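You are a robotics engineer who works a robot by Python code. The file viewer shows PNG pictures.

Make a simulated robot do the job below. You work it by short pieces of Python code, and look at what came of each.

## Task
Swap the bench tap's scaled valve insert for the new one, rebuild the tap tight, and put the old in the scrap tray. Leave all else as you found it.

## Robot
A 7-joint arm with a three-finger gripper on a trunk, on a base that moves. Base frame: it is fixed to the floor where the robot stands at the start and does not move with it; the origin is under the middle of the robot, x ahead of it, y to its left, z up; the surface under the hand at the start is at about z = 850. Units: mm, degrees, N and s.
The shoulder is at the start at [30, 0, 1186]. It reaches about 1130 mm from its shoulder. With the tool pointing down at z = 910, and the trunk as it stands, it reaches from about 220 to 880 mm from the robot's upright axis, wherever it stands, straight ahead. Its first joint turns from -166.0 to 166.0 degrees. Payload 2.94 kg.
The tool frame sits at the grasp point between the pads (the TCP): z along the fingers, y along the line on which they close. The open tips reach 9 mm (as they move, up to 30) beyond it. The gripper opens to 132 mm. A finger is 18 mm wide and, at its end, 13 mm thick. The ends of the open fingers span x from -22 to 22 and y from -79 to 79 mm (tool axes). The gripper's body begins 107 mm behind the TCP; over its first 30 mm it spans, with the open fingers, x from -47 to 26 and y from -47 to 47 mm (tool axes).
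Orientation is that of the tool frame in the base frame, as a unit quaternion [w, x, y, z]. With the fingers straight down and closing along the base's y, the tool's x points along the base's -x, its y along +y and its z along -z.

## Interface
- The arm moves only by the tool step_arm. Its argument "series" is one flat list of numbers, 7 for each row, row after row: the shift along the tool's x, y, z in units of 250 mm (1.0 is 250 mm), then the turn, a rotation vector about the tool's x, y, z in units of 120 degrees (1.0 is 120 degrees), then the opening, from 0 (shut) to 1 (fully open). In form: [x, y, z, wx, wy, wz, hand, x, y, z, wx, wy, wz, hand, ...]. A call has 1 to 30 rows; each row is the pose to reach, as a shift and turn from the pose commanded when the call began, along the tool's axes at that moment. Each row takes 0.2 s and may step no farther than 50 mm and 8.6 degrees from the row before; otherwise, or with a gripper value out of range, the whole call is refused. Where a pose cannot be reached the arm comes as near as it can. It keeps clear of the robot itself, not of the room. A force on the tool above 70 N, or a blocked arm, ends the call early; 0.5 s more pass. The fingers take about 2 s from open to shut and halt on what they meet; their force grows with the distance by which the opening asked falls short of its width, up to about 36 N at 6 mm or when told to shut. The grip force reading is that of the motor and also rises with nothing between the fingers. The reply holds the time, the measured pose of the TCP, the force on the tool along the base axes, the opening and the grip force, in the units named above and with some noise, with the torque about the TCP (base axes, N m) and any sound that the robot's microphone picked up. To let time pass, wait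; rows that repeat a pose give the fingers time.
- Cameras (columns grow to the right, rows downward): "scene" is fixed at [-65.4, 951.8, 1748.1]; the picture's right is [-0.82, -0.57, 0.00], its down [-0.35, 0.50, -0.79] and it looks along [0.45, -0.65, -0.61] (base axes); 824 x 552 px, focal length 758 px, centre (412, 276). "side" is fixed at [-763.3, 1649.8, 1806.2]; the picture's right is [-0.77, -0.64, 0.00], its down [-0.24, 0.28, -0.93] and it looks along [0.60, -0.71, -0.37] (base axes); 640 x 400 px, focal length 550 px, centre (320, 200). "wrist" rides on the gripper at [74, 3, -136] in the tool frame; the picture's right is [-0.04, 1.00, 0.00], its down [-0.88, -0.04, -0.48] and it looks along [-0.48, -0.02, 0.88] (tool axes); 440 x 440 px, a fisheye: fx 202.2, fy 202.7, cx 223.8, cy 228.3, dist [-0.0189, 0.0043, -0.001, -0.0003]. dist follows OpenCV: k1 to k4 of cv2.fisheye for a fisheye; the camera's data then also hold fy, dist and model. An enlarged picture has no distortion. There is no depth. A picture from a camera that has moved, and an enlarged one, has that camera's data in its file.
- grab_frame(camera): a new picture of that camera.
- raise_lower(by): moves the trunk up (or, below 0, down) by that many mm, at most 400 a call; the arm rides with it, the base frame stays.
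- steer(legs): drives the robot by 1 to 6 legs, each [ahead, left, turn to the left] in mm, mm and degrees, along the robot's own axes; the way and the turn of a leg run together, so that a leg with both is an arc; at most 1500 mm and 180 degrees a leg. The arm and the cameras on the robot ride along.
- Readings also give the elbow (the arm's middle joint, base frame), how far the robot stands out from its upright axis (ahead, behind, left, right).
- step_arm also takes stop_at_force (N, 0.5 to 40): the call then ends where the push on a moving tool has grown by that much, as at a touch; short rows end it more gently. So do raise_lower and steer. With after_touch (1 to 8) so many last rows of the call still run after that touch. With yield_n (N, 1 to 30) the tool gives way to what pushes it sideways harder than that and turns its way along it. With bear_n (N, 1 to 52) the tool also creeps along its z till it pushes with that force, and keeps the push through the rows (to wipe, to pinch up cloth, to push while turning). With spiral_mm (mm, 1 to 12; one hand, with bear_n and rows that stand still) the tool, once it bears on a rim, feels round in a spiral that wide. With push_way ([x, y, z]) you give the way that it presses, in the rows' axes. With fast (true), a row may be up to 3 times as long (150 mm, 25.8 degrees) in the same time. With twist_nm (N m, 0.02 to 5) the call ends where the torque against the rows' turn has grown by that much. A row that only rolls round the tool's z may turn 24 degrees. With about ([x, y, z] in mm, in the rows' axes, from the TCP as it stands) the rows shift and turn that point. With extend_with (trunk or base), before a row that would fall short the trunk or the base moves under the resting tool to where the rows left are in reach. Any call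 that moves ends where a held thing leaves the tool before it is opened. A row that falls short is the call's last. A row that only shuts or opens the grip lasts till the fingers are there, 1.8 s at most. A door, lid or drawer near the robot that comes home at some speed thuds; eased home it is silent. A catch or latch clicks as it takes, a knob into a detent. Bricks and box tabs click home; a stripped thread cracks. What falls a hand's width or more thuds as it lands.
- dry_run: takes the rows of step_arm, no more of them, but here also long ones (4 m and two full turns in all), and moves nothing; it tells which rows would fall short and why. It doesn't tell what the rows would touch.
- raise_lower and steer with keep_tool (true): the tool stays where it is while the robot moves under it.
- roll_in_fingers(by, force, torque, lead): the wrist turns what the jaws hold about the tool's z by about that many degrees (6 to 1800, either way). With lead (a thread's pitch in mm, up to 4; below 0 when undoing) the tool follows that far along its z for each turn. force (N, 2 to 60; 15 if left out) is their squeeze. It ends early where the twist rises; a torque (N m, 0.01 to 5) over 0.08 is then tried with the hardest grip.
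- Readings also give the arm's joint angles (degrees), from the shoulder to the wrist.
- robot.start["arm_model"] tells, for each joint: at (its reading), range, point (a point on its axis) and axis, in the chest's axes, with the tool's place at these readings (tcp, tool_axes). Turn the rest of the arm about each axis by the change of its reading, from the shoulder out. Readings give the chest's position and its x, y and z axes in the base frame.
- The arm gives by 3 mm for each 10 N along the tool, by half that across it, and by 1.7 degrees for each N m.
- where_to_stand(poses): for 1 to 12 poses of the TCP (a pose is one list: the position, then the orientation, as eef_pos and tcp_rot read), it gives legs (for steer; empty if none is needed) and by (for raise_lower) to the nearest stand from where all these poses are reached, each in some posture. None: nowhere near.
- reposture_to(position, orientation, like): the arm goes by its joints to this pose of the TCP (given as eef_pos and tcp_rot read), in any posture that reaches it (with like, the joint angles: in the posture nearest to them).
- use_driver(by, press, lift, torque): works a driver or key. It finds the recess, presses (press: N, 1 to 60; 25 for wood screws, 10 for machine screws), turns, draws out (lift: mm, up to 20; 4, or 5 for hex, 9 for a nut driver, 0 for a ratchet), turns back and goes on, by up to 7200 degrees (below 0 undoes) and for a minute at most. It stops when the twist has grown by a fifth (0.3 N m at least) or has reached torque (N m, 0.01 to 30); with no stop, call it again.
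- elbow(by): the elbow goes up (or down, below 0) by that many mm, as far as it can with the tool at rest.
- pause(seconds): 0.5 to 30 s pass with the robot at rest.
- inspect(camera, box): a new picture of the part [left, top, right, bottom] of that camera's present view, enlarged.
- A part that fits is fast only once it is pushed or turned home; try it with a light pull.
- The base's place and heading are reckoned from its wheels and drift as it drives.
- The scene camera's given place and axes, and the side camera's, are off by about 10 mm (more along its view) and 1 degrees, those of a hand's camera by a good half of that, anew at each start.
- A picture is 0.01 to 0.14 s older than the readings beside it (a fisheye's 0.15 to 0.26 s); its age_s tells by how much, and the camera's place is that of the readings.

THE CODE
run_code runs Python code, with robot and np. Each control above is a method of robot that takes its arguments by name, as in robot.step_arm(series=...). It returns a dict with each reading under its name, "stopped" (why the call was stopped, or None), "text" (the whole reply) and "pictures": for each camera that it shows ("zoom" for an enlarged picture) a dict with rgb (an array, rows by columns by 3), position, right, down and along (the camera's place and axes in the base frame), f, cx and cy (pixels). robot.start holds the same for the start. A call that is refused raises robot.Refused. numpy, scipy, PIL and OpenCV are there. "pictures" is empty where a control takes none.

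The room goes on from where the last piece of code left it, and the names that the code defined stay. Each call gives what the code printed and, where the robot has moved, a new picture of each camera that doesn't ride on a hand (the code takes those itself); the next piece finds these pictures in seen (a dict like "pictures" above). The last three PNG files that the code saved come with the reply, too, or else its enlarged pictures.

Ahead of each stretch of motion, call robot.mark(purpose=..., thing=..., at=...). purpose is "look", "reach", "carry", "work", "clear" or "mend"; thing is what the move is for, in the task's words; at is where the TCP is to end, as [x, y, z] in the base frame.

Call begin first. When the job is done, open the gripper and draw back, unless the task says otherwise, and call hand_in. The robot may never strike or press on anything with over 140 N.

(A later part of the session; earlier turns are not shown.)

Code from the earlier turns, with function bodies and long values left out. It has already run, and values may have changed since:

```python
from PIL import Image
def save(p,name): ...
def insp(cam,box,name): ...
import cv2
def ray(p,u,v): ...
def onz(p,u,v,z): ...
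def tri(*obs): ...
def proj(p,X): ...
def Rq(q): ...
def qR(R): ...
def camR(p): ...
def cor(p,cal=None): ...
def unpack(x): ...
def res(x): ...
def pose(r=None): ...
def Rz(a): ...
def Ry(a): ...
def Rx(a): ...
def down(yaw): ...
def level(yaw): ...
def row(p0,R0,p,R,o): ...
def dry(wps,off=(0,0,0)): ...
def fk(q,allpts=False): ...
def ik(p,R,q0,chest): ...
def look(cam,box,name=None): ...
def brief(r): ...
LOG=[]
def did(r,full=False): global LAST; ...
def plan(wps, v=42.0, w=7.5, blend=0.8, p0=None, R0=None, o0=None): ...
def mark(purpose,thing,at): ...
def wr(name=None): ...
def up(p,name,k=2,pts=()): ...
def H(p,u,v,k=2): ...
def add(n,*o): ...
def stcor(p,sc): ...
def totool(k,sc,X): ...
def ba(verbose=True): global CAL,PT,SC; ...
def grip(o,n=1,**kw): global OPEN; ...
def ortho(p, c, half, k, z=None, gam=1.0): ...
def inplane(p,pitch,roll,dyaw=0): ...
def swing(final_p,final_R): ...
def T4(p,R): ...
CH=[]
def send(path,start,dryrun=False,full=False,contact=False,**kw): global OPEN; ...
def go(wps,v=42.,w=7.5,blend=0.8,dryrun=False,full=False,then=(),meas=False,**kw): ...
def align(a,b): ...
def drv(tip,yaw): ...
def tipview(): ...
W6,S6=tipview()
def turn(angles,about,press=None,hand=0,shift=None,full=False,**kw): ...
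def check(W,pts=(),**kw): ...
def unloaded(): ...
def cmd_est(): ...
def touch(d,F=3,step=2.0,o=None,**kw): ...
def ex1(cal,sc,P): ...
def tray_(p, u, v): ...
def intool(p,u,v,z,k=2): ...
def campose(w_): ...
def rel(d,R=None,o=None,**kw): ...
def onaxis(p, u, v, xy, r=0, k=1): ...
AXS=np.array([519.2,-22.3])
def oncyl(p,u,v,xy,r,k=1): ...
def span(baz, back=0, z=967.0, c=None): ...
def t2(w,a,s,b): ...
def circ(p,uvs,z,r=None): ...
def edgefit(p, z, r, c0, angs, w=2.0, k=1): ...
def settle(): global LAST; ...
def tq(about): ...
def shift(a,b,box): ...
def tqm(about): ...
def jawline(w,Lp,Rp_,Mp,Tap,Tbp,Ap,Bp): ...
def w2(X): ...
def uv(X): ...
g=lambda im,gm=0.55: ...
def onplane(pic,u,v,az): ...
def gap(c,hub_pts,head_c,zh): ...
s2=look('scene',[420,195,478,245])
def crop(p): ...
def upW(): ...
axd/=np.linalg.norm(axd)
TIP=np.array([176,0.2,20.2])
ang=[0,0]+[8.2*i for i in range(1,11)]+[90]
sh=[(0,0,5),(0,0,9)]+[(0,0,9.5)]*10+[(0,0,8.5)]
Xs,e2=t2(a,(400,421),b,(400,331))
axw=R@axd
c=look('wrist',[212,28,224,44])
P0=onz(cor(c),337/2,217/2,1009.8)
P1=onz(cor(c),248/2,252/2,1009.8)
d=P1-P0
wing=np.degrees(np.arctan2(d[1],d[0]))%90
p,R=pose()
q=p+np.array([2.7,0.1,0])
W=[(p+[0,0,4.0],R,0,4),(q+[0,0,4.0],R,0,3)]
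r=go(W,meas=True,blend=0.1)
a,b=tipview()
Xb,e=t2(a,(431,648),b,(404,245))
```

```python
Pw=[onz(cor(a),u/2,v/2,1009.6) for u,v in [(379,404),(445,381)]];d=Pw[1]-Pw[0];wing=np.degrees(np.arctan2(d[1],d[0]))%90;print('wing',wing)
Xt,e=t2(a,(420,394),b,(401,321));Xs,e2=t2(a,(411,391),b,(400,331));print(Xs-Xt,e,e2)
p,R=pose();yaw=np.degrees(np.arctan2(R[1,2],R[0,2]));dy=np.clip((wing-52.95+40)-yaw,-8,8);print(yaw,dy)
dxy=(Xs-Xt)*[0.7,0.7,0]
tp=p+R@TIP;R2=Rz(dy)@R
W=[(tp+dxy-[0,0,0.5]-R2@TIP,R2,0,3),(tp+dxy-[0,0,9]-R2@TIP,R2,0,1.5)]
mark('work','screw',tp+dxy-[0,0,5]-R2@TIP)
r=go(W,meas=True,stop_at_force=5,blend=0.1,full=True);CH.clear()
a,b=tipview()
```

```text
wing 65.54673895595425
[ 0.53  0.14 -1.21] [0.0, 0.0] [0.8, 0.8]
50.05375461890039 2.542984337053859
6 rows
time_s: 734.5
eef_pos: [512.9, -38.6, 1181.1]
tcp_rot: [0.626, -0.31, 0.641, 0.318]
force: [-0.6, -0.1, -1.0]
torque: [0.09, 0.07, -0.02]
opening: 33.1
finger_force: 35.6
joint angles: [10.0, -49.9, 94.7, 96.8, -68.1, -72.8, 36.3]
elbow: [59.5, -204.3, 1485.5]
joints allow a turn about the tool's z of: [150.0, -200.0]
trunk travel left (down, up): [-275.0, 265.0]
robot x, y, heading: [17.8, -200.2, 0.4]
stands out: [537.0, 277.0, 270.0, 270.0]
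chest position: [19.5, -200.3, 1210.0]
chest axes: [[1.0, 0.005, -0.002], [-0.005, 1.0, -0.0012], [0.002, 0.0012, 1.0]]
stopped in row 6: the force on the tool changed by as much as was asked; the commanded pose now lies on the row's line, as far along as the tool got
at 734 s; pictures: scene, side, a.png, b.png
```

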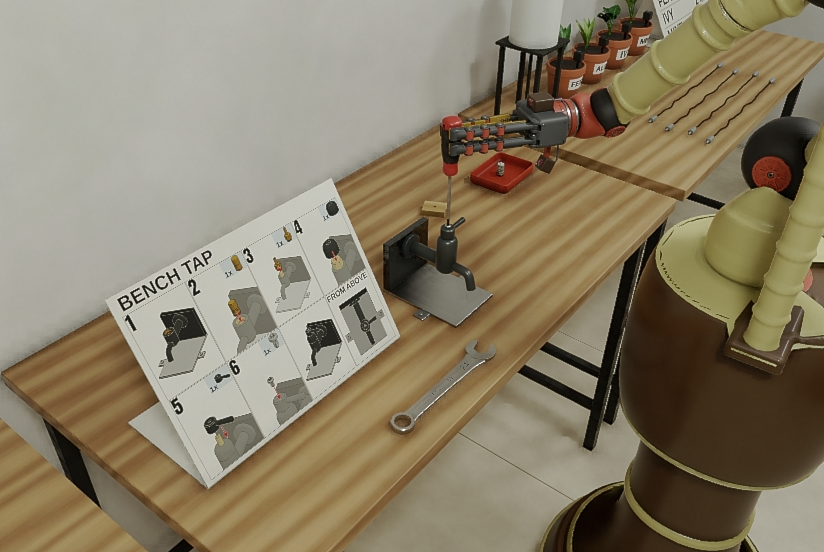

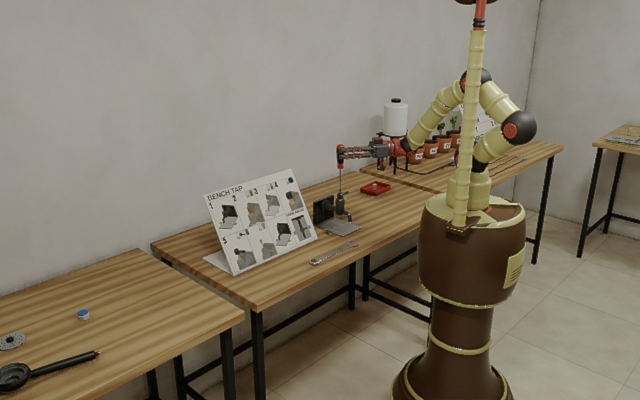

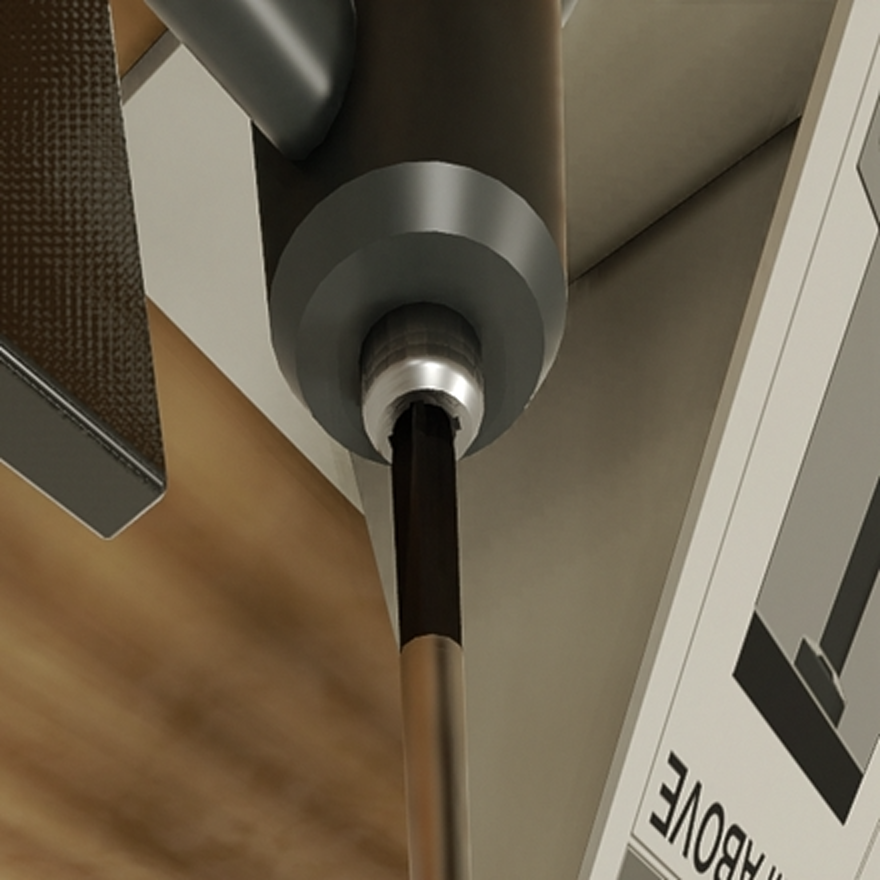

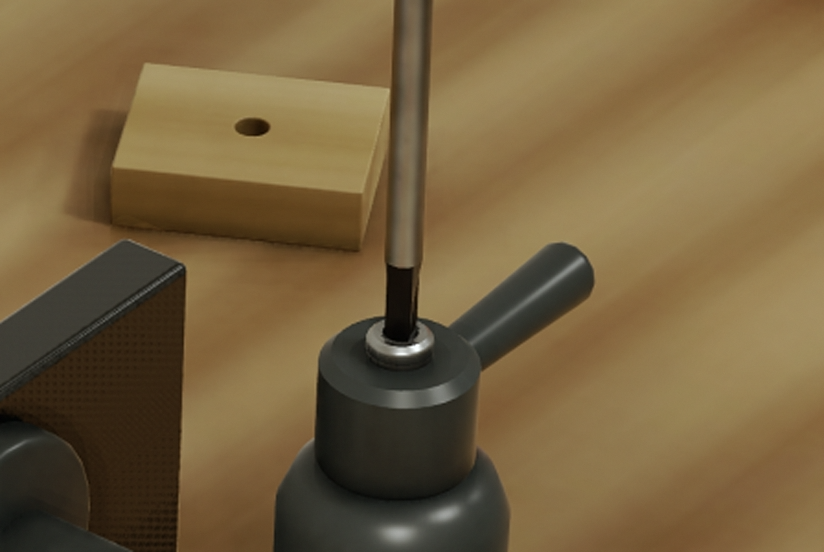

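```python
p,R=pose()
mark('work','screw',drv(p+R@TIP,-47)[0])
r=turn([0,0]+[-4*i for i in range(1,26)],TIP,18,twist_nm=0.35,full=True)
a,b=tipview()
```

```text
time_s: 740.4
eef_pos: [505.7, -11.5, 1179.5]
tcp_rot: [0.653, 0.293, 0.643, -0.275]
force: [-1.0, -0.2, 16.7]
torque: [-0.32, -0.09, 0.06]
opening: 32.8
finger_force: 36.0
joint angles: [-54.0, -18.4, 91.3, 63.2, 98.4, -98.1, -41.5]
elbow: [134.9, -75.3, 1449.6]
joints allow a turn about the tool's z of: [210.0, -140.0]
trunk travel left (down, up): [-275.0, 265.0]
robot x, y, heading: [17.8, -200.2, 0.4]
stands out: [530.0, 277.0, 450.0, 270.0]
chest position: [18.6, -199.3, 1209.1]
chest axes: [[1.0, 0.005, -0.0008], [-0.005, 1.0, -0.0024], [0.0008, 0.0024, 1.0]]
   point [ 523.61  -23.12 1003.64] torque about it [-0.09  0.03  0.08] yaw z/x -47.3 37.3
at 740 s; pictures: scene, side, a.png, b.png
```

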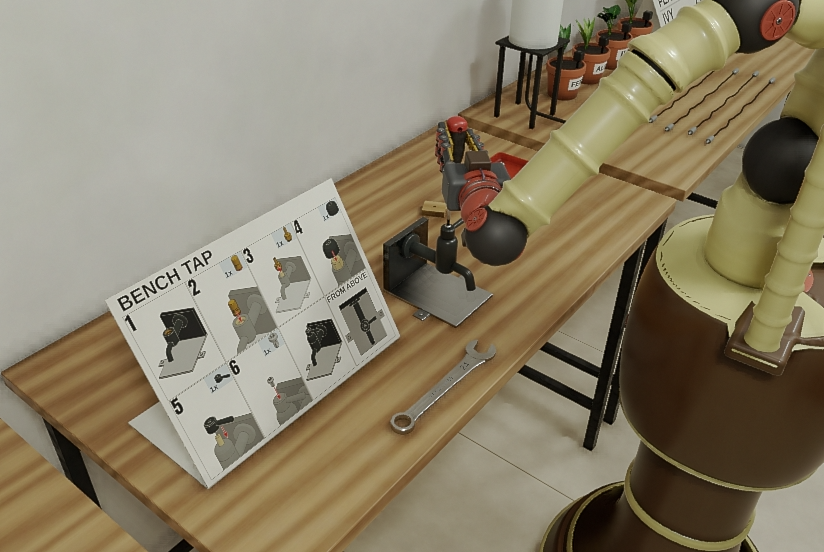

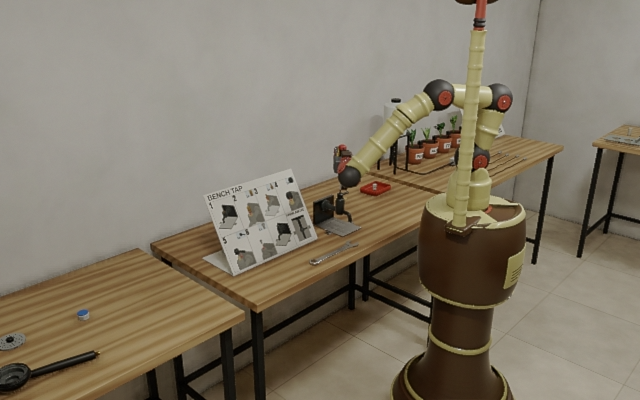

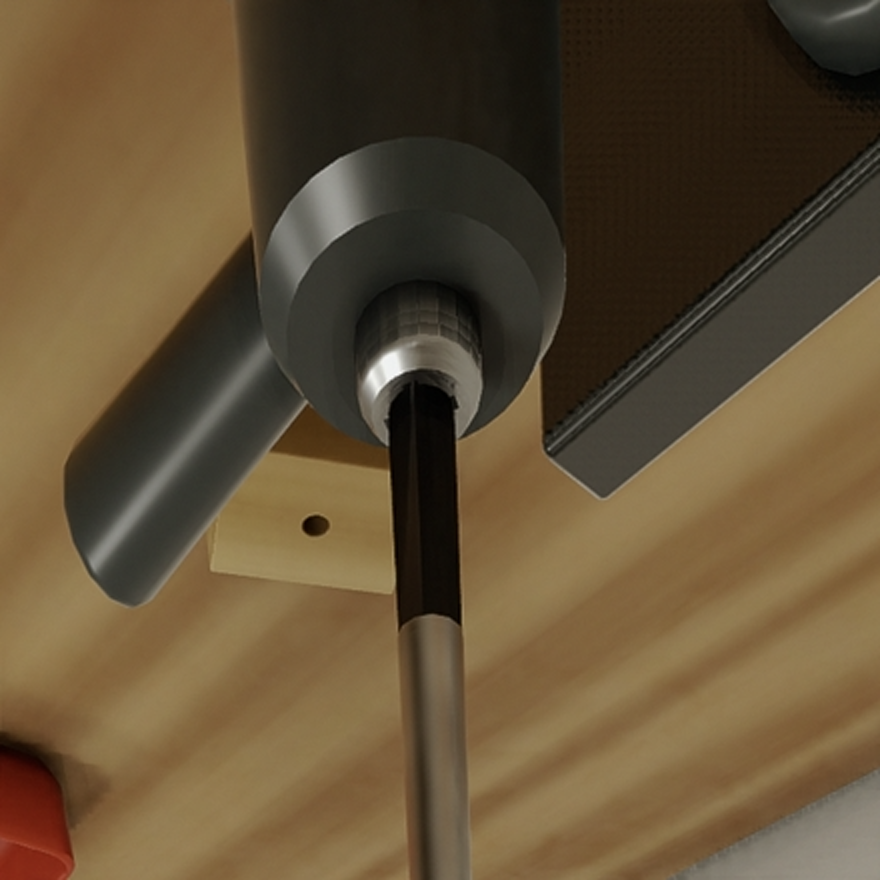

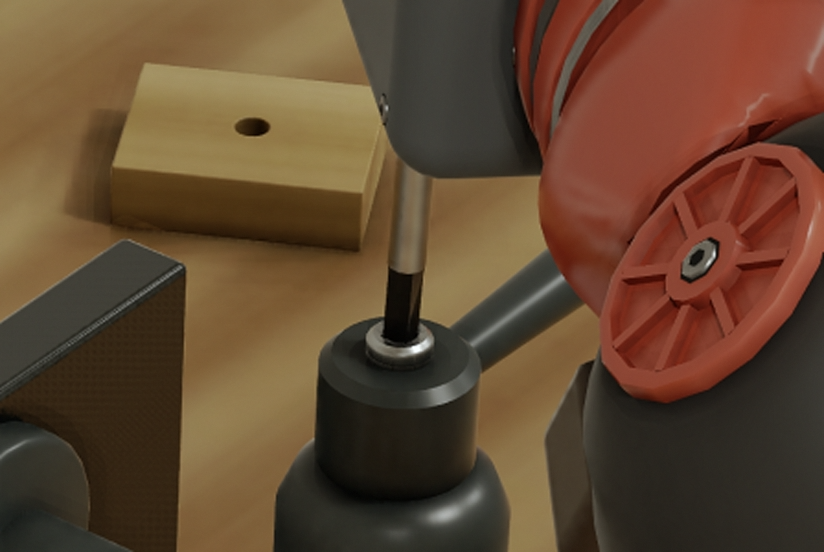

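```python
rr=robot.grab_frame(camera='wrist');print(rr.keys())
c=look('wrist',[210,22,226,42]);Image.fromarray(g(cv2.resize(c['rgb'],None,fx=2,fy=2,interpolation=cv2.INTER_CUBIC),0.45)).save('c.png')
Image.fromarray(np.concatenate([crop(S6),crop(b)],1)).save('cmp.png')
d_=look('side',[333,187,350,200]);Image.fromarray(g(d_['rgb'],0.6)).save('d.png')
for L in LOG:
    if 15<L['time_s']<30: print(L['time_s'],L['eef_pos'],L['force'],L['torque'],L['stopped'])
```

```text
dict_keys(['stopped', 'text', 'taken', 'pictures'])
15.3 [507.1, -25.4, 1204.3] [-0.3, 0.3, -1.0] [-0.04, 0.02, 0.02] None
16.3 [502.3, -19.1, 1186.7] [0.9, -0.3, -1.3] [0.01, 0.0, 0.04] None
18.3 [501.7, -19.9, 1180.5] [0.0, 0.9, -0.6] [0.15, -0.04, 0.01] stopped in row 7: the force on the tool changed by as much as was asked; the commanded pose now lies on the row's line, as far along as the tool got
20.9 [502.2, -23.1, 1180.2] [-0.6, 0.4, 13.6] [0.06, 0.02, -0.03] None
22.7 [506.1, -28.9, 1181.2] [-1.5, 1.5, 15.6] [0.4, 0.15, -0.01] None
26.8 [631.5, -174.4, 887.9] [0.3, 0.1, -1.0] [0.02, -0.05, -0.03] None
28.2 [632.1, -174.9, 883.5] [0.0, -0.2, -0.3] [-0.04, -0.07, 0.02] stopped in row 4: the force on the tool changed by as much as was asked; the commanded pose now lies on the row's line, as far along as the tool got
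28.9 [632.8, -174.1, 881.7] [-0.5, -0.5, 1.4] [0.02, -0.01, 0.0] None
at 740 s; pictures: c.png, cmp.png, d.png
```

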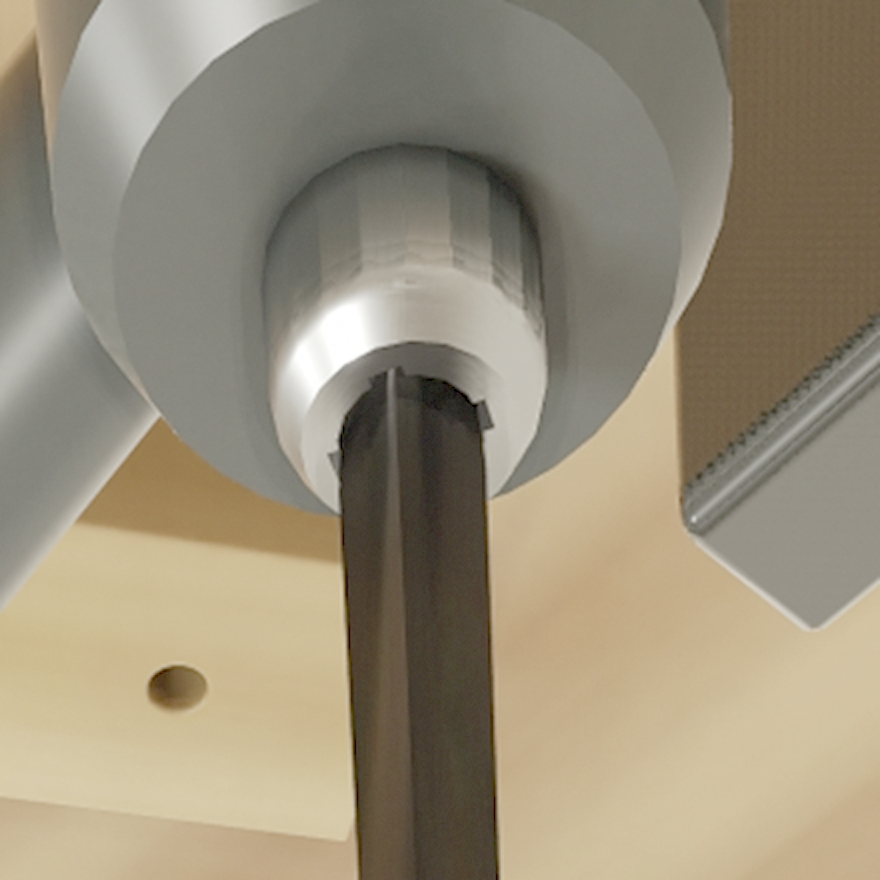

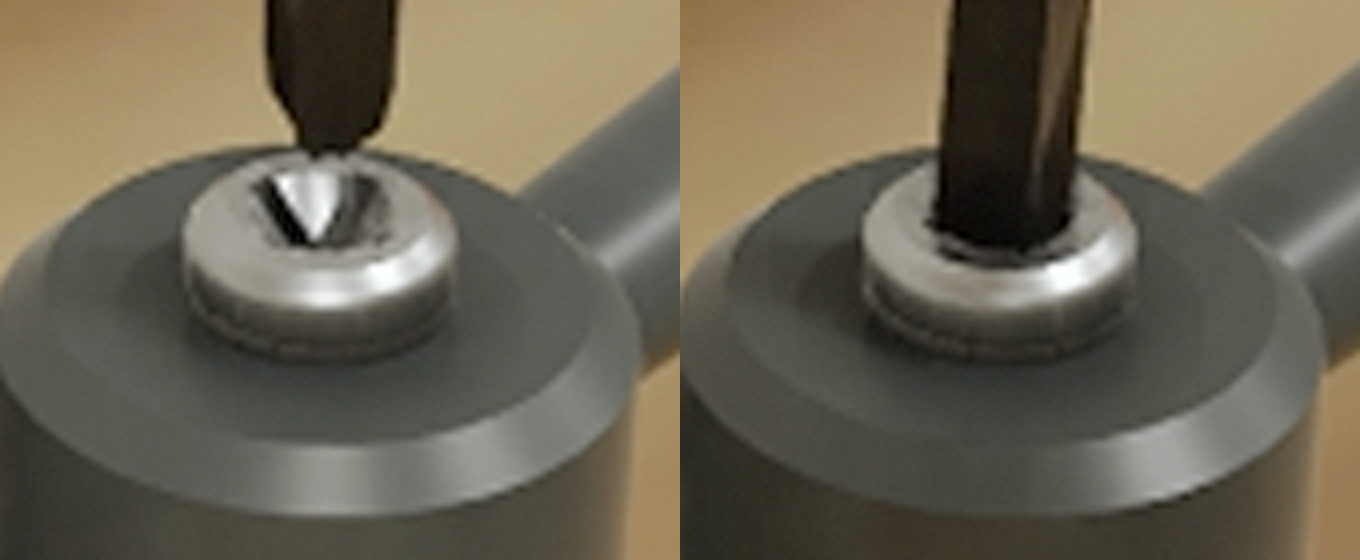

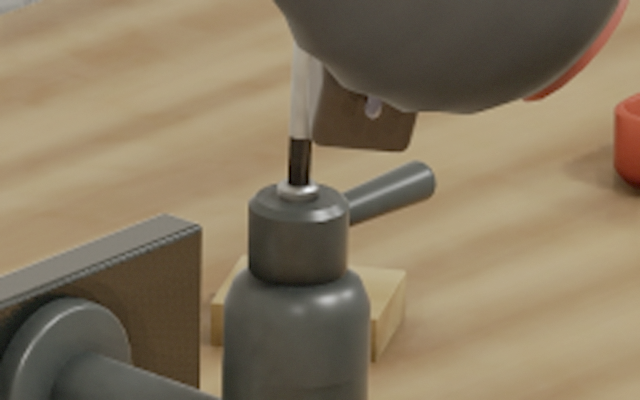

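```python
p,R=pose()
mark('work','screw',drv(p+R@TIP,-59)[0])
r=turn([-2*i for i in range(1,7)],TIP,18,twist_nm=0.3,full=True)
c=look('wrist',[210,22,226,42]);Image.fromarray(g(cv2.resize(c['rgb'],None,fx=2,fy=2,interpolation=cv2.INTER_CUBIC),0.45)).save('c.png')
```

```text
time_s: 742.1
eef_pos: [508.9, -10.0, 1180.1]
tcp_rot: [0.62, 0.356, 0.61, -0.341]
force: [-1.0, -1.5, 15.8]
torque: [-0.38, 0.04, 0.14]
opening: 32.8
finger_force: 35.8
joint angles: [-52.2, -7.6, 86.8, 53.9, 105.1, -105.5, -43.2]
elbow: [166.6, -44.0, 1434.4]
joints allow a turn about the tool's z of: [210.0, -140.0]
trunk travel left (down, up): [-275.0, 265.0]
robot x, y, heading: [17.8, -200.2, 0.4]
stands out: [532.0, 277.0, 484.0, 270.0]
chest position: [19.1, -198.9, 1210.5]
chest axes: [[1.0, 0.005, -0.0013], [-0.005, 1.0, -0.0027], [0.0013, 0.0027, 1.0]]
   point [ 523.46  -25.2  1004.2 ] torque about it [0.12 0.09 0.18] yaw z/x -59.1 26.8
at 742 s; pictures: scene, side, c.png
```

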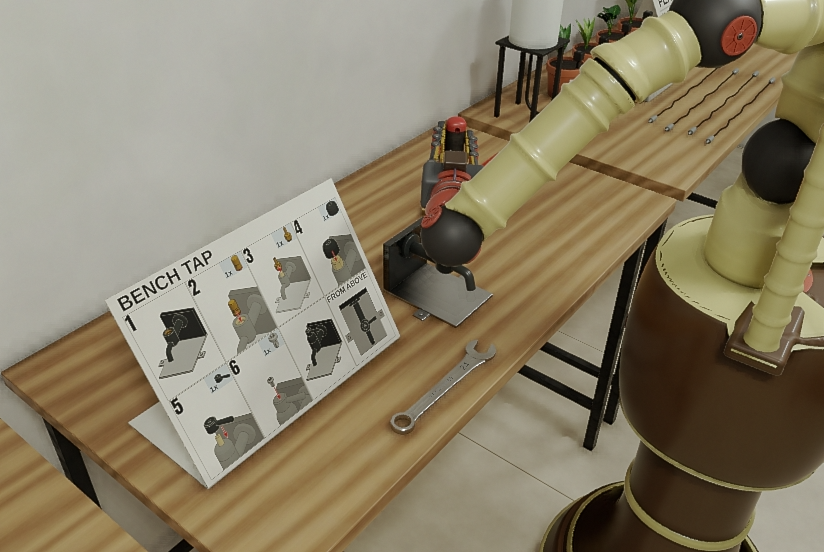

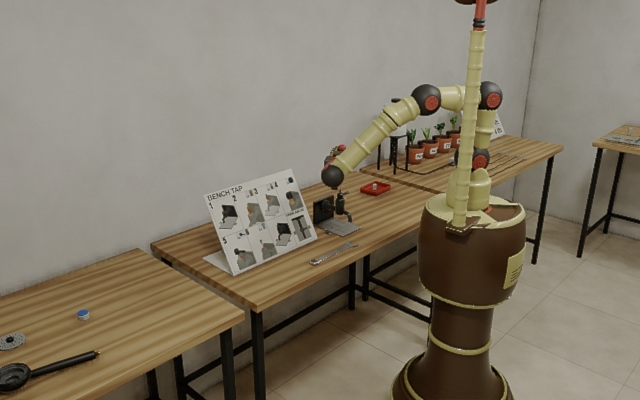

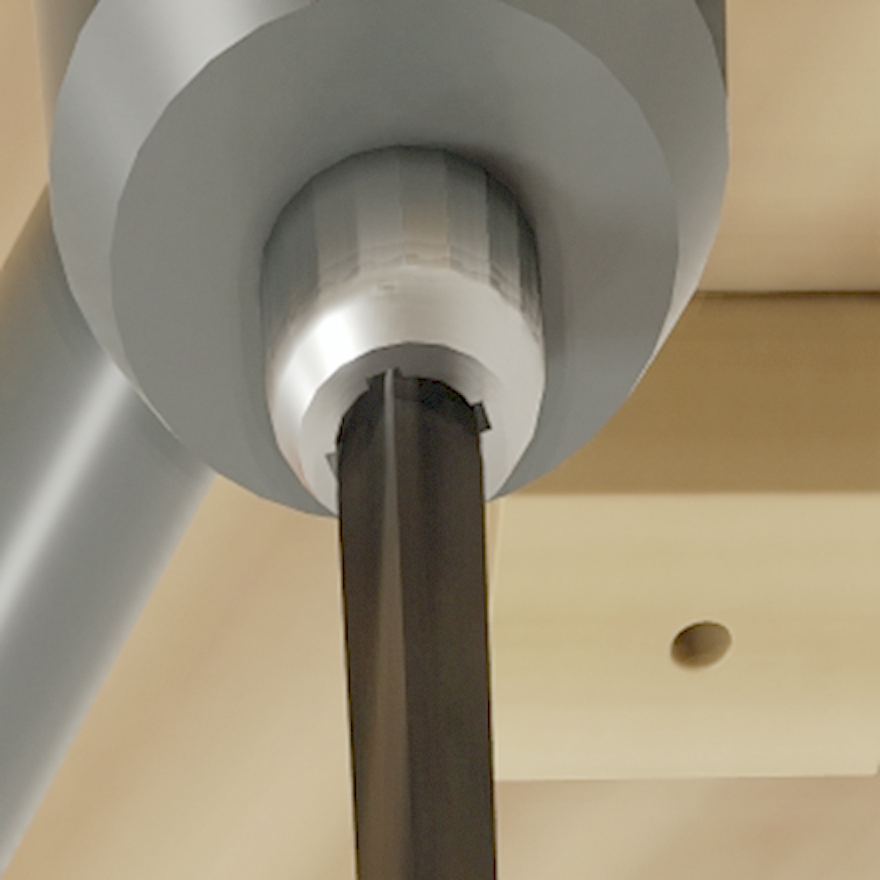

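```python
p,R=pose()
mark('work','screw',drv(p+R@TIP+[0,0,7],31)[0])
ang=[0,0]+[8.2*i for i in range(1,11)]+[90]
sh=[(0,0,8),(0,0,15)]+[(0,0,16)]*10+[(0,0,15)]
r=turn(ang,TIP,shift=sh)
r=settle()
a,b=tipview()
```

```text
t 745.3 pos [505.7, -38.4, 1187.1] q [0.68, -0.177, 0.683, 0.198] F [-0.3, 0.0, -0.7] T [-0.01, -0.01, 0.01] open 32.8 grip 35.8 stop None
   joints [-5.8, -63.8, 91.8, 113.9, -30.2, -56.1, 19.9]
   point [ 520.85  -23.05 1011.26] torque about it [ 0.   -0.07  0.01] yaw z/x 30.8 113.5
t 745.8 pos [508.0, -39.6, 1189.1] q [0.68, -0.177, 0.684, 0.197] F [-0.2, 0.5, -1.2] T [-0.03, 0.01, -0.03] open 32.8 grip 35.8 stop None
   joints [-5.9, -63.7, 91.9, 113.8, -30.1, -56.1, 19.8]
at 746 s; pictures: scene, side, a.png, b.png
```

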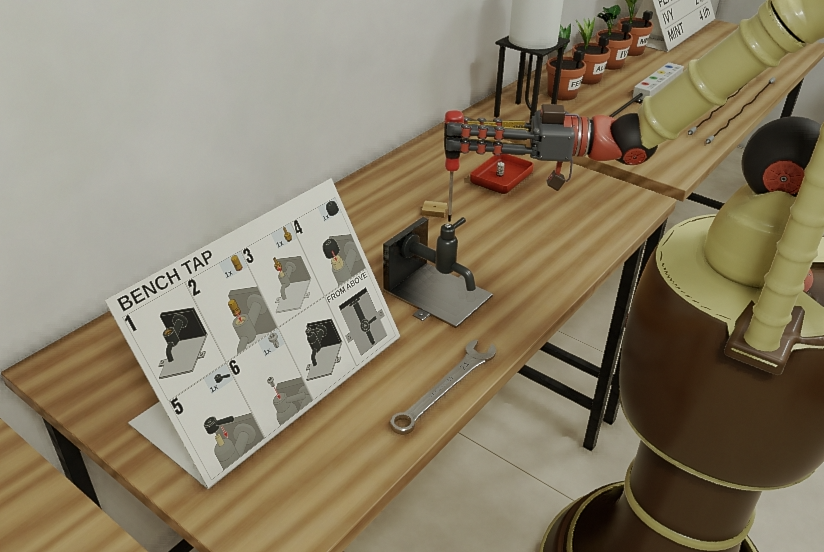

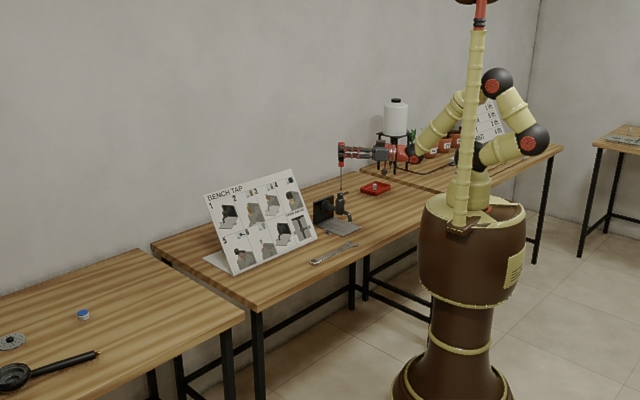

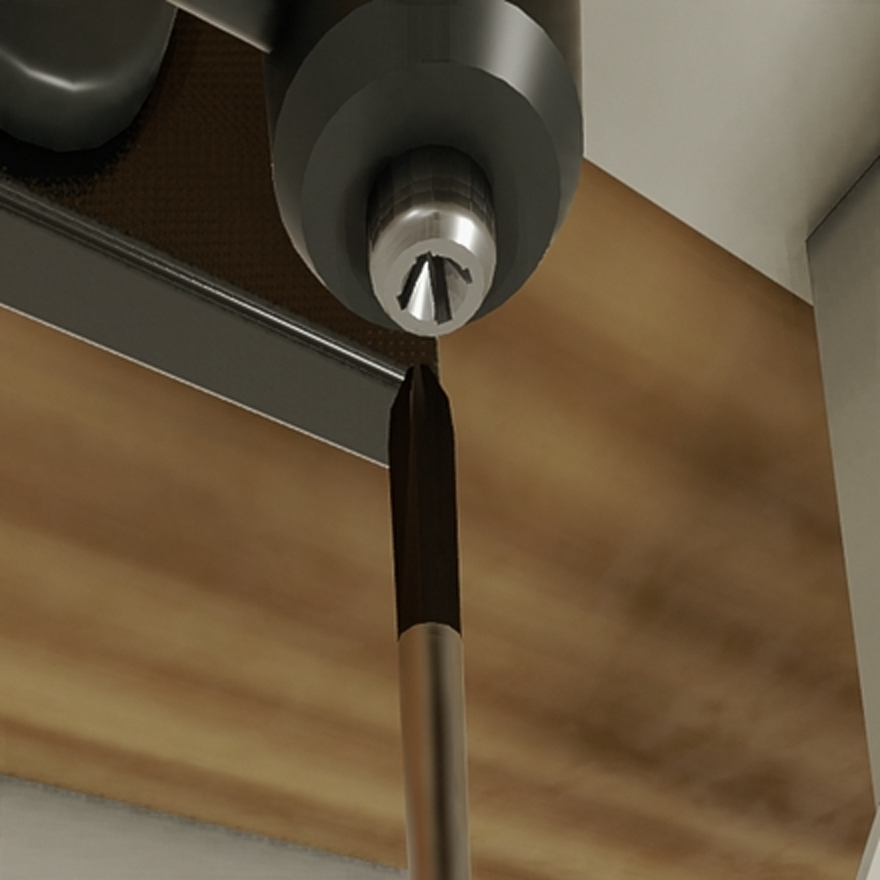

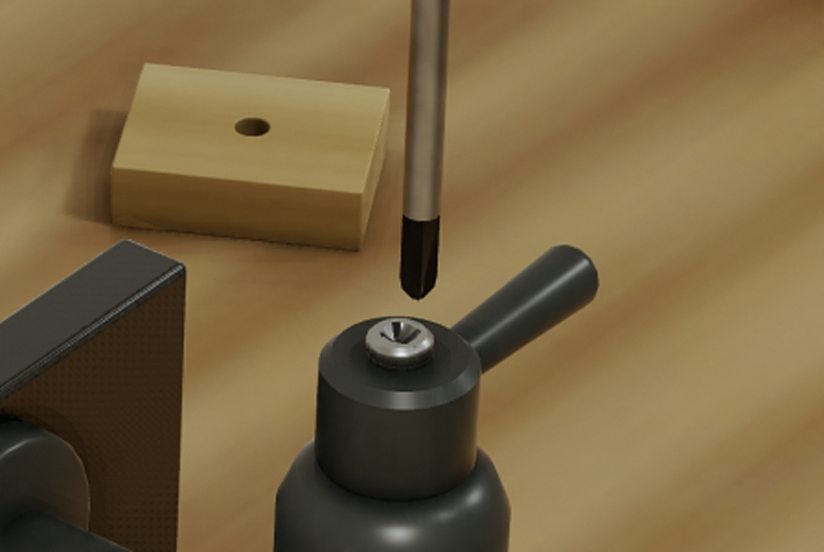

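```python
Pw=[onz(cor(a),u/2,v/2,1009.6) for u,v in [(400,303),(470,275)]];d=Pw[1]-Pw[0];wing=np.degrees(np.arctan2(d[1],d[0]))%90;print('wing',wing)
Xt,e=t2(a,(421,365),b,(418,298));Xs,e2=t2(a,(434,287),b,(400,331));print(Xs-Xt,e,e2)
p,R=pose();print(R.T@(Xt-p));yaw=np.degrees(np.arctan2(R[1,2],R[0,2]));dy=np.clip((wing-52.95+40)-yaw,-8,8);print(yaw,dy)
TIP=np.array([175,0.2,18.0])
dxy=(Xs-Xt)*[1,1,0]
tp=p+R@TIP;R2=Rz(dy)@R
dz=(Xs-Xt)[2]
W=[(tp+dxy+[0,0,dz+2]-R2@TIP,R2,0,2),(tp+dxy+[0,0,dz-8]-R2@TIP,R2,0,1.5)]
mark('work','screw',tp+dxy+[0,0,dz-3]-R2@TIP)
r=go(W,meas=True,stop_at_force=5,blend=0.1,full=True);CH.clear()
a,b=tipview()
```

```text
wing 46.56718313874592
[ 1.4   2.6  -5.48] [0.5, 0.5] [0.6, 0.6]
[174.31   2.66  15.65]
30.664902021729976 2.9522811170159393
9 rows
time_s: 748.2
eef_pos: [511.2, -37.0, 1179.6]
tcp_rot: [0.673, -0.191, 0.681, 0.216]
force: [0.6, 0.3, 0.3]
torque: [0.04, -0.03, 0.01]
opening: 32.8
finger_force: 36.0
joint angles: [-3.5, -61.2, 93.1, 111.3, -35.5, -58.8, 22.4]
elbow: [4.7, -205.7, 1487.0]
joints allow a turn about the tool's z of: [160.0, -190.0]
trunk travel left (down, up): [-275.0, 265.0]
robot x, y, heading: [17.8, -200.2, 0.4]
stands out: [534.0, 277.0, 270.0, 270.0]
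chest position: [20.1, -200.4, 1209.9]
chest axes: [[1.0, 0.005, -0.0013], [-0.005, 1.0, -0.0011], [0.0013, 0.0011, 1.0]]
stopped in row 9: the force on the tool changed by as much as was asked; the commanded pose now lies on the row's line, as far along as the tool got
at 748 s; pictures: scene, side, a.png, b.png
```

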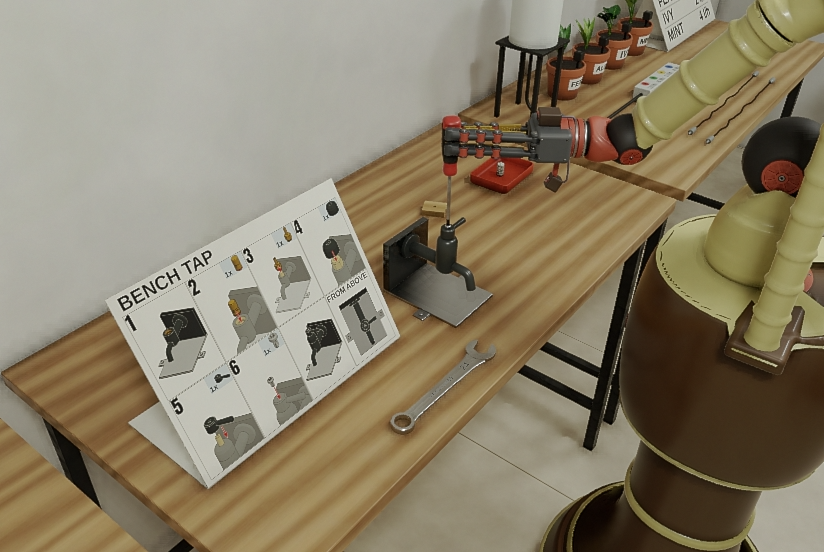

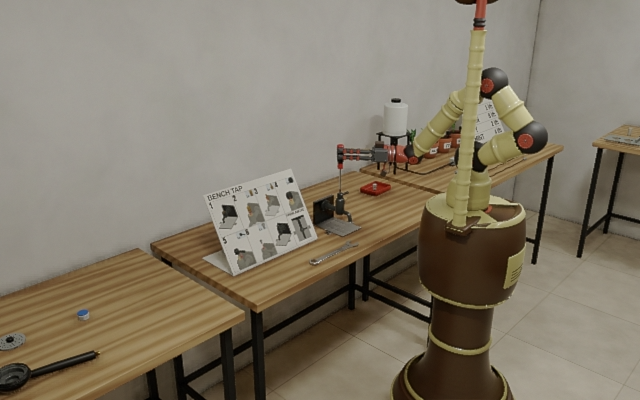

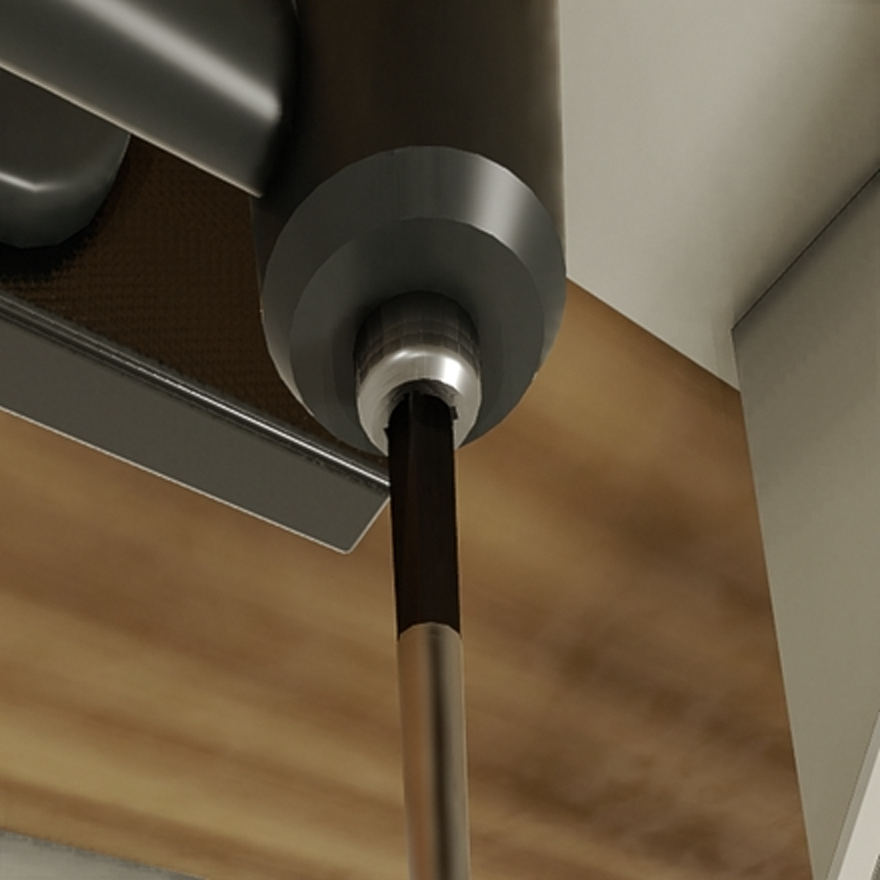

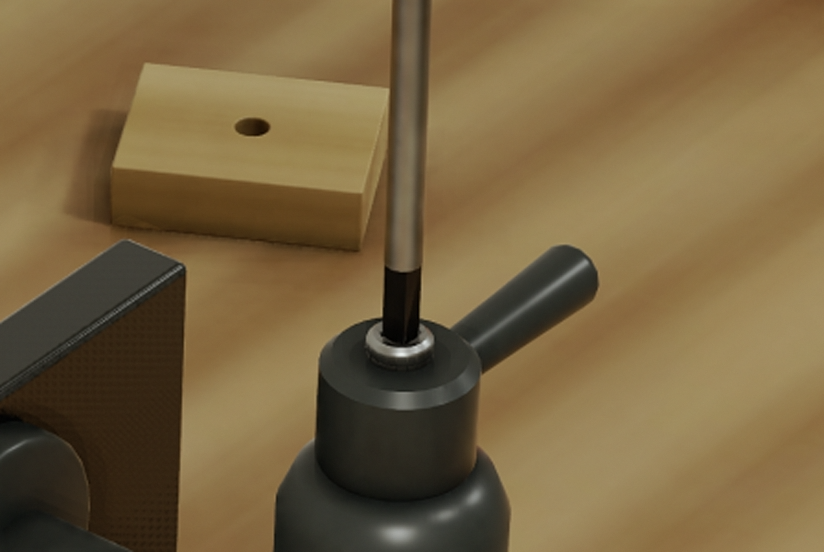

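```python
p,R=pose()
mark('work','screw',drv(p+R@TIP,0)[0])
r=turn([0,0]+[-1.5*i for i in range(1,29)],TIP,18,twist_nm=0.35,full=True)
a,b=tipview()
```

```text
time_s: 756.5
eef_pos: [502.8, -24.8, 1179.5]
tcp_rot: [0.712, 0.059, 0.699, -0.041]
force: [-0.6, -2.6, 16.4]
torque: [-0.39, -0.11, 0.1]
opening: 32.8
finger_force: 35.1
joint angles: [-48.4, -50.7, 94.1, 100.9, 61.3, -72.1, -29.2]
elbow: [55.4, -191.5, 1488.4]
joints allow a turn about the tool's z of: [200.0, -160.0]
trunk travel left (down, up): [-275.0, 265.0]
robot x, y, heading: [17.8, -200.2, 0.4]
stands out: [519.0, 277.0, 275.0, 270.0]
chest position: [18.3, -201.2, 1210.3]
chest axes: [[1.0, 0.005, 0.0], [-0.005, 1.0, -0.0008], [0.0, 0.0008, 1.0]]
   point [ 524.17  -22.93 1004.89] torque about it [0.03 0.14 0.15] yaw z/x -8.1 50.1
at 757 s; pictures: scene, side, a.png, b.png
```

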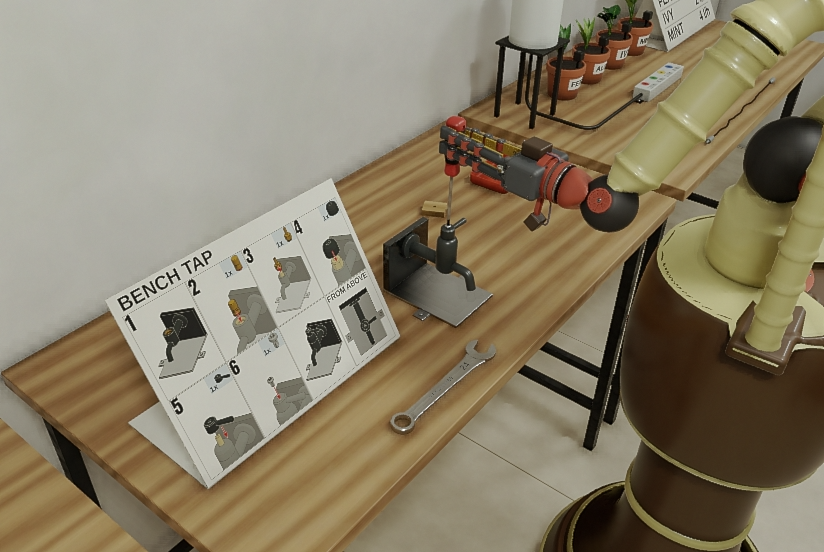

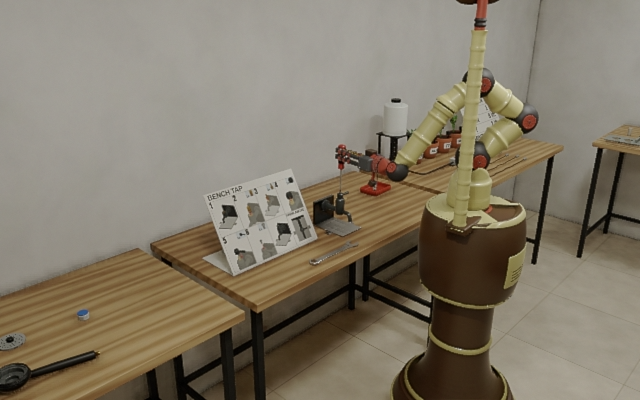

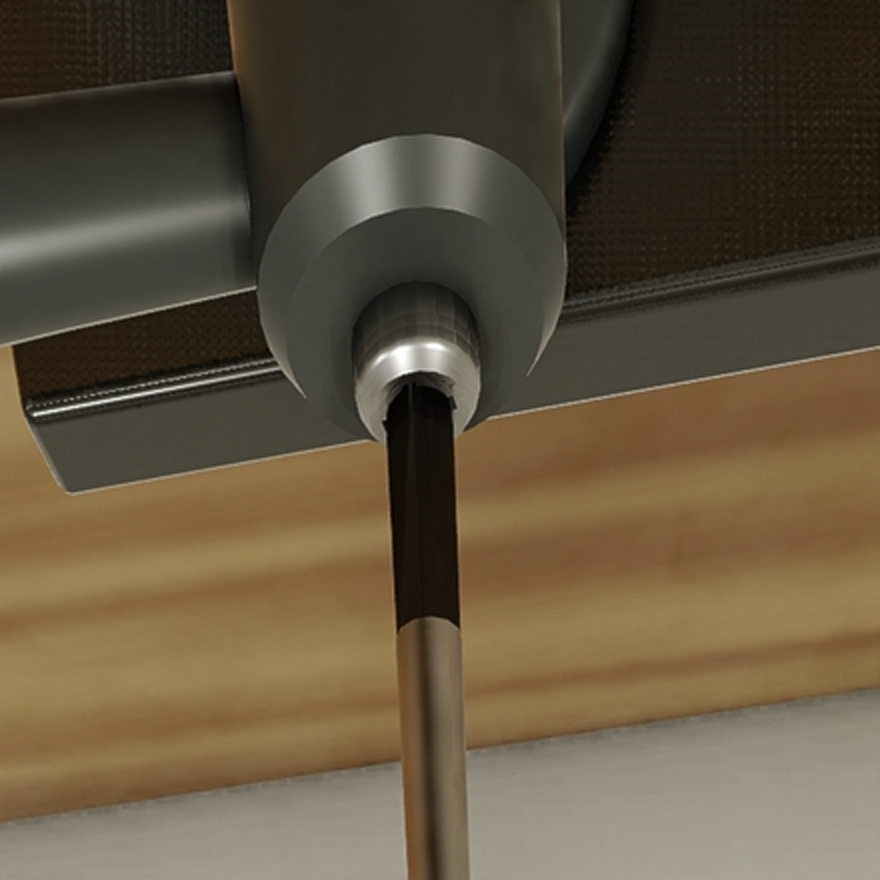

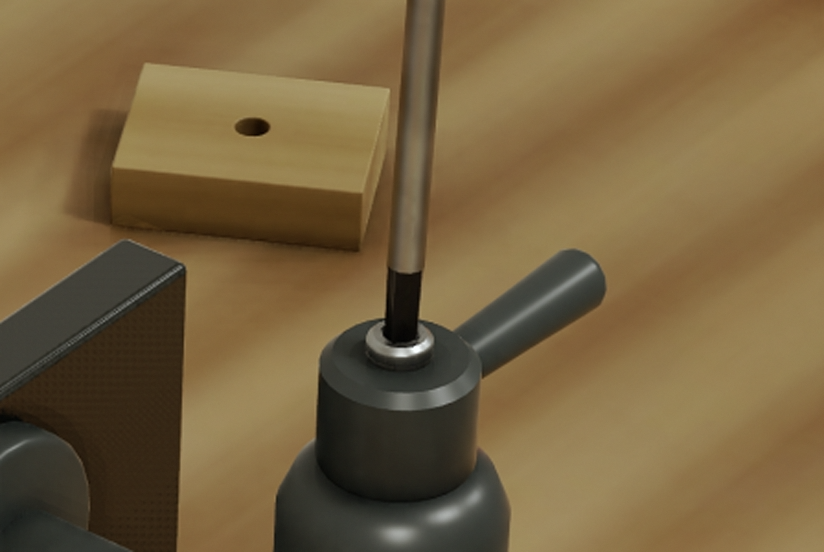

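```python
def sh(A,B,box):
    x0,y0,x1,y1=box
    f=lambda im:cv2.GaussianBlur(cv2.cvtColor(im['rgb'],cv2.COLOR_RGB2GRAY).astype(np.float32),(0,0),1.0)
    a_,b_=f(A),f(B)
    Wm=np.eye(2,3,dtype=np.float32);Wm[0,2]=x0;Wm[1,2]=y0
    cc,Wm=cv2.findTransformECC(a_[y0:y1,x0:x1],b_,Wm,cv2.MOTION_TRANSLATION,(3,100,1e-5),None,1)
    return (Wm[:,2]-[x0,y0]).round(2),round(cc,3)
for nm,box in dict(wall=(90,230,195,300),cover=(262,450,312,530),hubfront=(335,385,465,420),hubbottom=(330,470,470,510),head=(362,344,440,376),lever=(520,235,615,320)).items():
    try: print(nm,sh(S6,b,box),sh(s2,b,box)[0])
    except Exception as e: print(nm,'fail')
Image.fromarray(np.concatenate([crop(S6),crop(b)],1)).save('cmp.png')
print(onplane(S6,573,270,-93.5)); 
for az in (-94,-95,-96,-97): print(az,onplane(b,581,274,az))
```

```text
wall (array([0.02, 0.02]), 0.997) [ 0.25 -0.42]
cover fail
hubfront (array([1.59, 1.37]), 0.993) [3.42 2.44]
hubbottom (array([3.15, 0.59]), 0.994) [ 1.05 -0.55]
head (array([-0.2 ,  0.96]), 0.974) [4.66 2.38]
lever (array([7.96, 3.68]), 0.991) [11.78  6.63]
(array([516.22, -71.  , 997.87]), np.float64(48.79152262867186))
-94 (array([515.67, -72.79, 996.39]), np.float64(50.61120548996378))
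-95 (array([514.9 , -71.42, 997.37]), np.float64(49.30868531881698))
-96 (array([514.17, -70.12, 998.31]), np.float64(48.08580574801085))
-97 (array([513.48, -68.89, 999.21]), np.float64(46.93606549236959))
at 757 s; pictures: cmp.png
```

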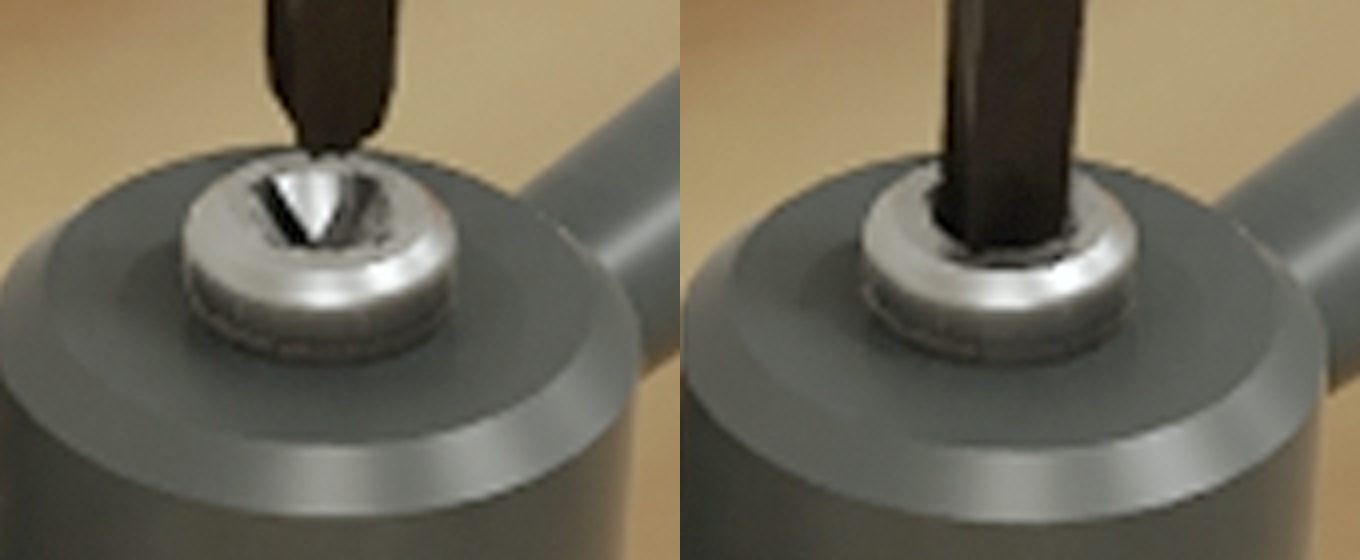

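```python
for L in LOG:
    if 'torque' in L and (np.abs(L['torque']).max()>0.13 or 'fingers rolled' in L) and 30<L['time_s']<580:
        R_=Rq(L['tcp_rot']);p_=np.array(L['eef_pos']);F=np.array(L['force']);T=np.array(L['torque'])+np.cross((p_-np.r_[521,-22.5,p_[2]])/1000,F)
        print(L['time_s'],p_,'yawx',np.degrees(np.arctan2(R_[1,0],R_[0,0])).round(1),'F',F,'Tz axis',T[2].round(2),L.get('fingers rolled'),(L['stopped'] or '')[:70])
```

```text
106.3 [ 520.7  -20.8 1037.2] yawx -10.2 F [-1.2 -0.4 -0.1] Tz axis -0.04 -1070.0 
158.4 [ 522.4  -20.3 1044.6] yawx -9.9 F [-0.3 -0.2 -0.5] Tz axis 0.0 -720.0 it has come off its thread and is still held
205.9 [467.  178.8 995.8] yawx -79.4 F [-0.1 -0.5 -1.8] Tz axis 0.04 None 
209.1 [485.9 140.  995.6] yawx -79.6 F [-1.4  3.4 -1.9] Tz axis 0.01 None stopped in row 13: the force on the tool changed by as much as was ask
210.0 [477.7 136.9 995.2] yawx -76.5 F [-0.6  4.3 -3.5] Tz axis -0.1 None 
211.1 [470.6 134.1 995. ] yawx -73.3 F [-1.6  3.9 -3. ] Tz axis 0.06 None 
212.1 [461.9 130.7 995.9] yawx -70.5 F [-0.1  2.6 -2.4] Tz axis -0.12 None 
213.2 [453.4 127.2 996.3] yawx -67.6 F [-0.2  2.1 -1.4] Tz axis -0.09 None 
215.8 [391.4 227.4 889.4] yawx -93.4 F [ 0.1 -0.1 -2.9] Tz axis 0.01 None 
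217.6 [391.2 229.4 880.1] yawx -93.6 F [ 1.   0.1 -1.9] Tz axis -0.3 None stopped in row 7: the force on the tool changed by as much as was aske
292.5 [521.4 -23.4 996.9] yawx -12.1 F [ 0.1 -0.6 -0.4] Tz axis -0.0 -881.0 
347.4 [ 521.1  -22.7 1004.6] yawx -11.6 F [ 0.1 -0.9 -0.8] Tz axis -0.02 -720.0 it has come off its thread and is still held
462.3 [520.8 -21.9 992.5] yawx 48.7 F [0.7 0.3 0.6] Tz axis 0.01 910.0 
511.7 [521.3 -21.6 992.1] yawx -90.5 F [0.  0.1 0.1] Tz axis -0.03 319.0 it turns too hard, or the strokes slip, at about 0.41 N m
524.3 [383.8 107.5 995.1] yawx -47.0 F [-0.9  1.1 -2.7] Tz axis 0.01 None stopped in row 7: the force on the tool changed by as much as was aske
527.5 [405.1  94.7 995.7] yawx -47.1 F [-3.5  1.7 -1.8] Tz axis -0.07 None stopped in row 12: the force on the tool changed by as much as was ask
528.6 [410.6 101.7 994.5] yawx -49.9 F [-5.9  2.2 -2.8] Tz axis 0.19 None 
529.5 [415.  105.  996.8] yawx -52.0 F [-5.2  1.  -2.7] Tz axis 0.13 None 
530.1 [419.  107.8 995.4] yawx -53.5 F [-5.5  0.4 -2.8] Tz axis 0.28 None 
530.9 [420.5 110.7 995.3] yawx -54.8 F [-5.6  0.8 -1.4] Tz axis 0.35 None 
531.6 [424.1 111.6 995.8] yawx -55.9 F [-4.6  1.1 -3.4] Tz axis 0.17 None 
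536.7 [486.8 139.5 996.3] yawx -79.5 F [-4.2 -0.3 -3.5] Tz axis 0.25 None 
542.4 [528.7 143.3 996.7] yawx -94.3 F [-5.2 -1.4 -3.4] Tz axis 0.37 None 
545.6 [347.   74.4 995.8] yawx -33.2 F [-0.6 -0.5 -3.4] Tz axis 0.15 None 
549.3 [379.2  64.9 995.7] yawx -33.0 F [-0.8 -0.2 -3.4] Tz axis -0.08 None stopped in row 14: the force on the tool changed by as much as was ask
553.7 [401.8  93.  993.8] yawx -46.2 F [-4.1 -2.4 -1.7] Tz axis 1.0 None 
554.4 [402.   93.3 993.6] yawx -46.2 F [-5.1 -7.2 -1. ] Tz axis 1.94 None 
555.1 [402.   94.7 993. ] yawx -46.4 F [-5.6 -9.  -1.4] Tz axis 2.25 None 
558.7 [395.7 230.5 891.8] yawx -94.5 F [ 1.3  1.6 -3.3] Tz axis -0.57 None 
560.9 [395.5 232.  878.9] yawx -94.5 F [ 0.6 -0.7  0.2] Tz axis -0.06 None stopped in row 8: the force on the tool changed by as much as was aske
at 757 s; pictures: none, as the robot has not moved
```

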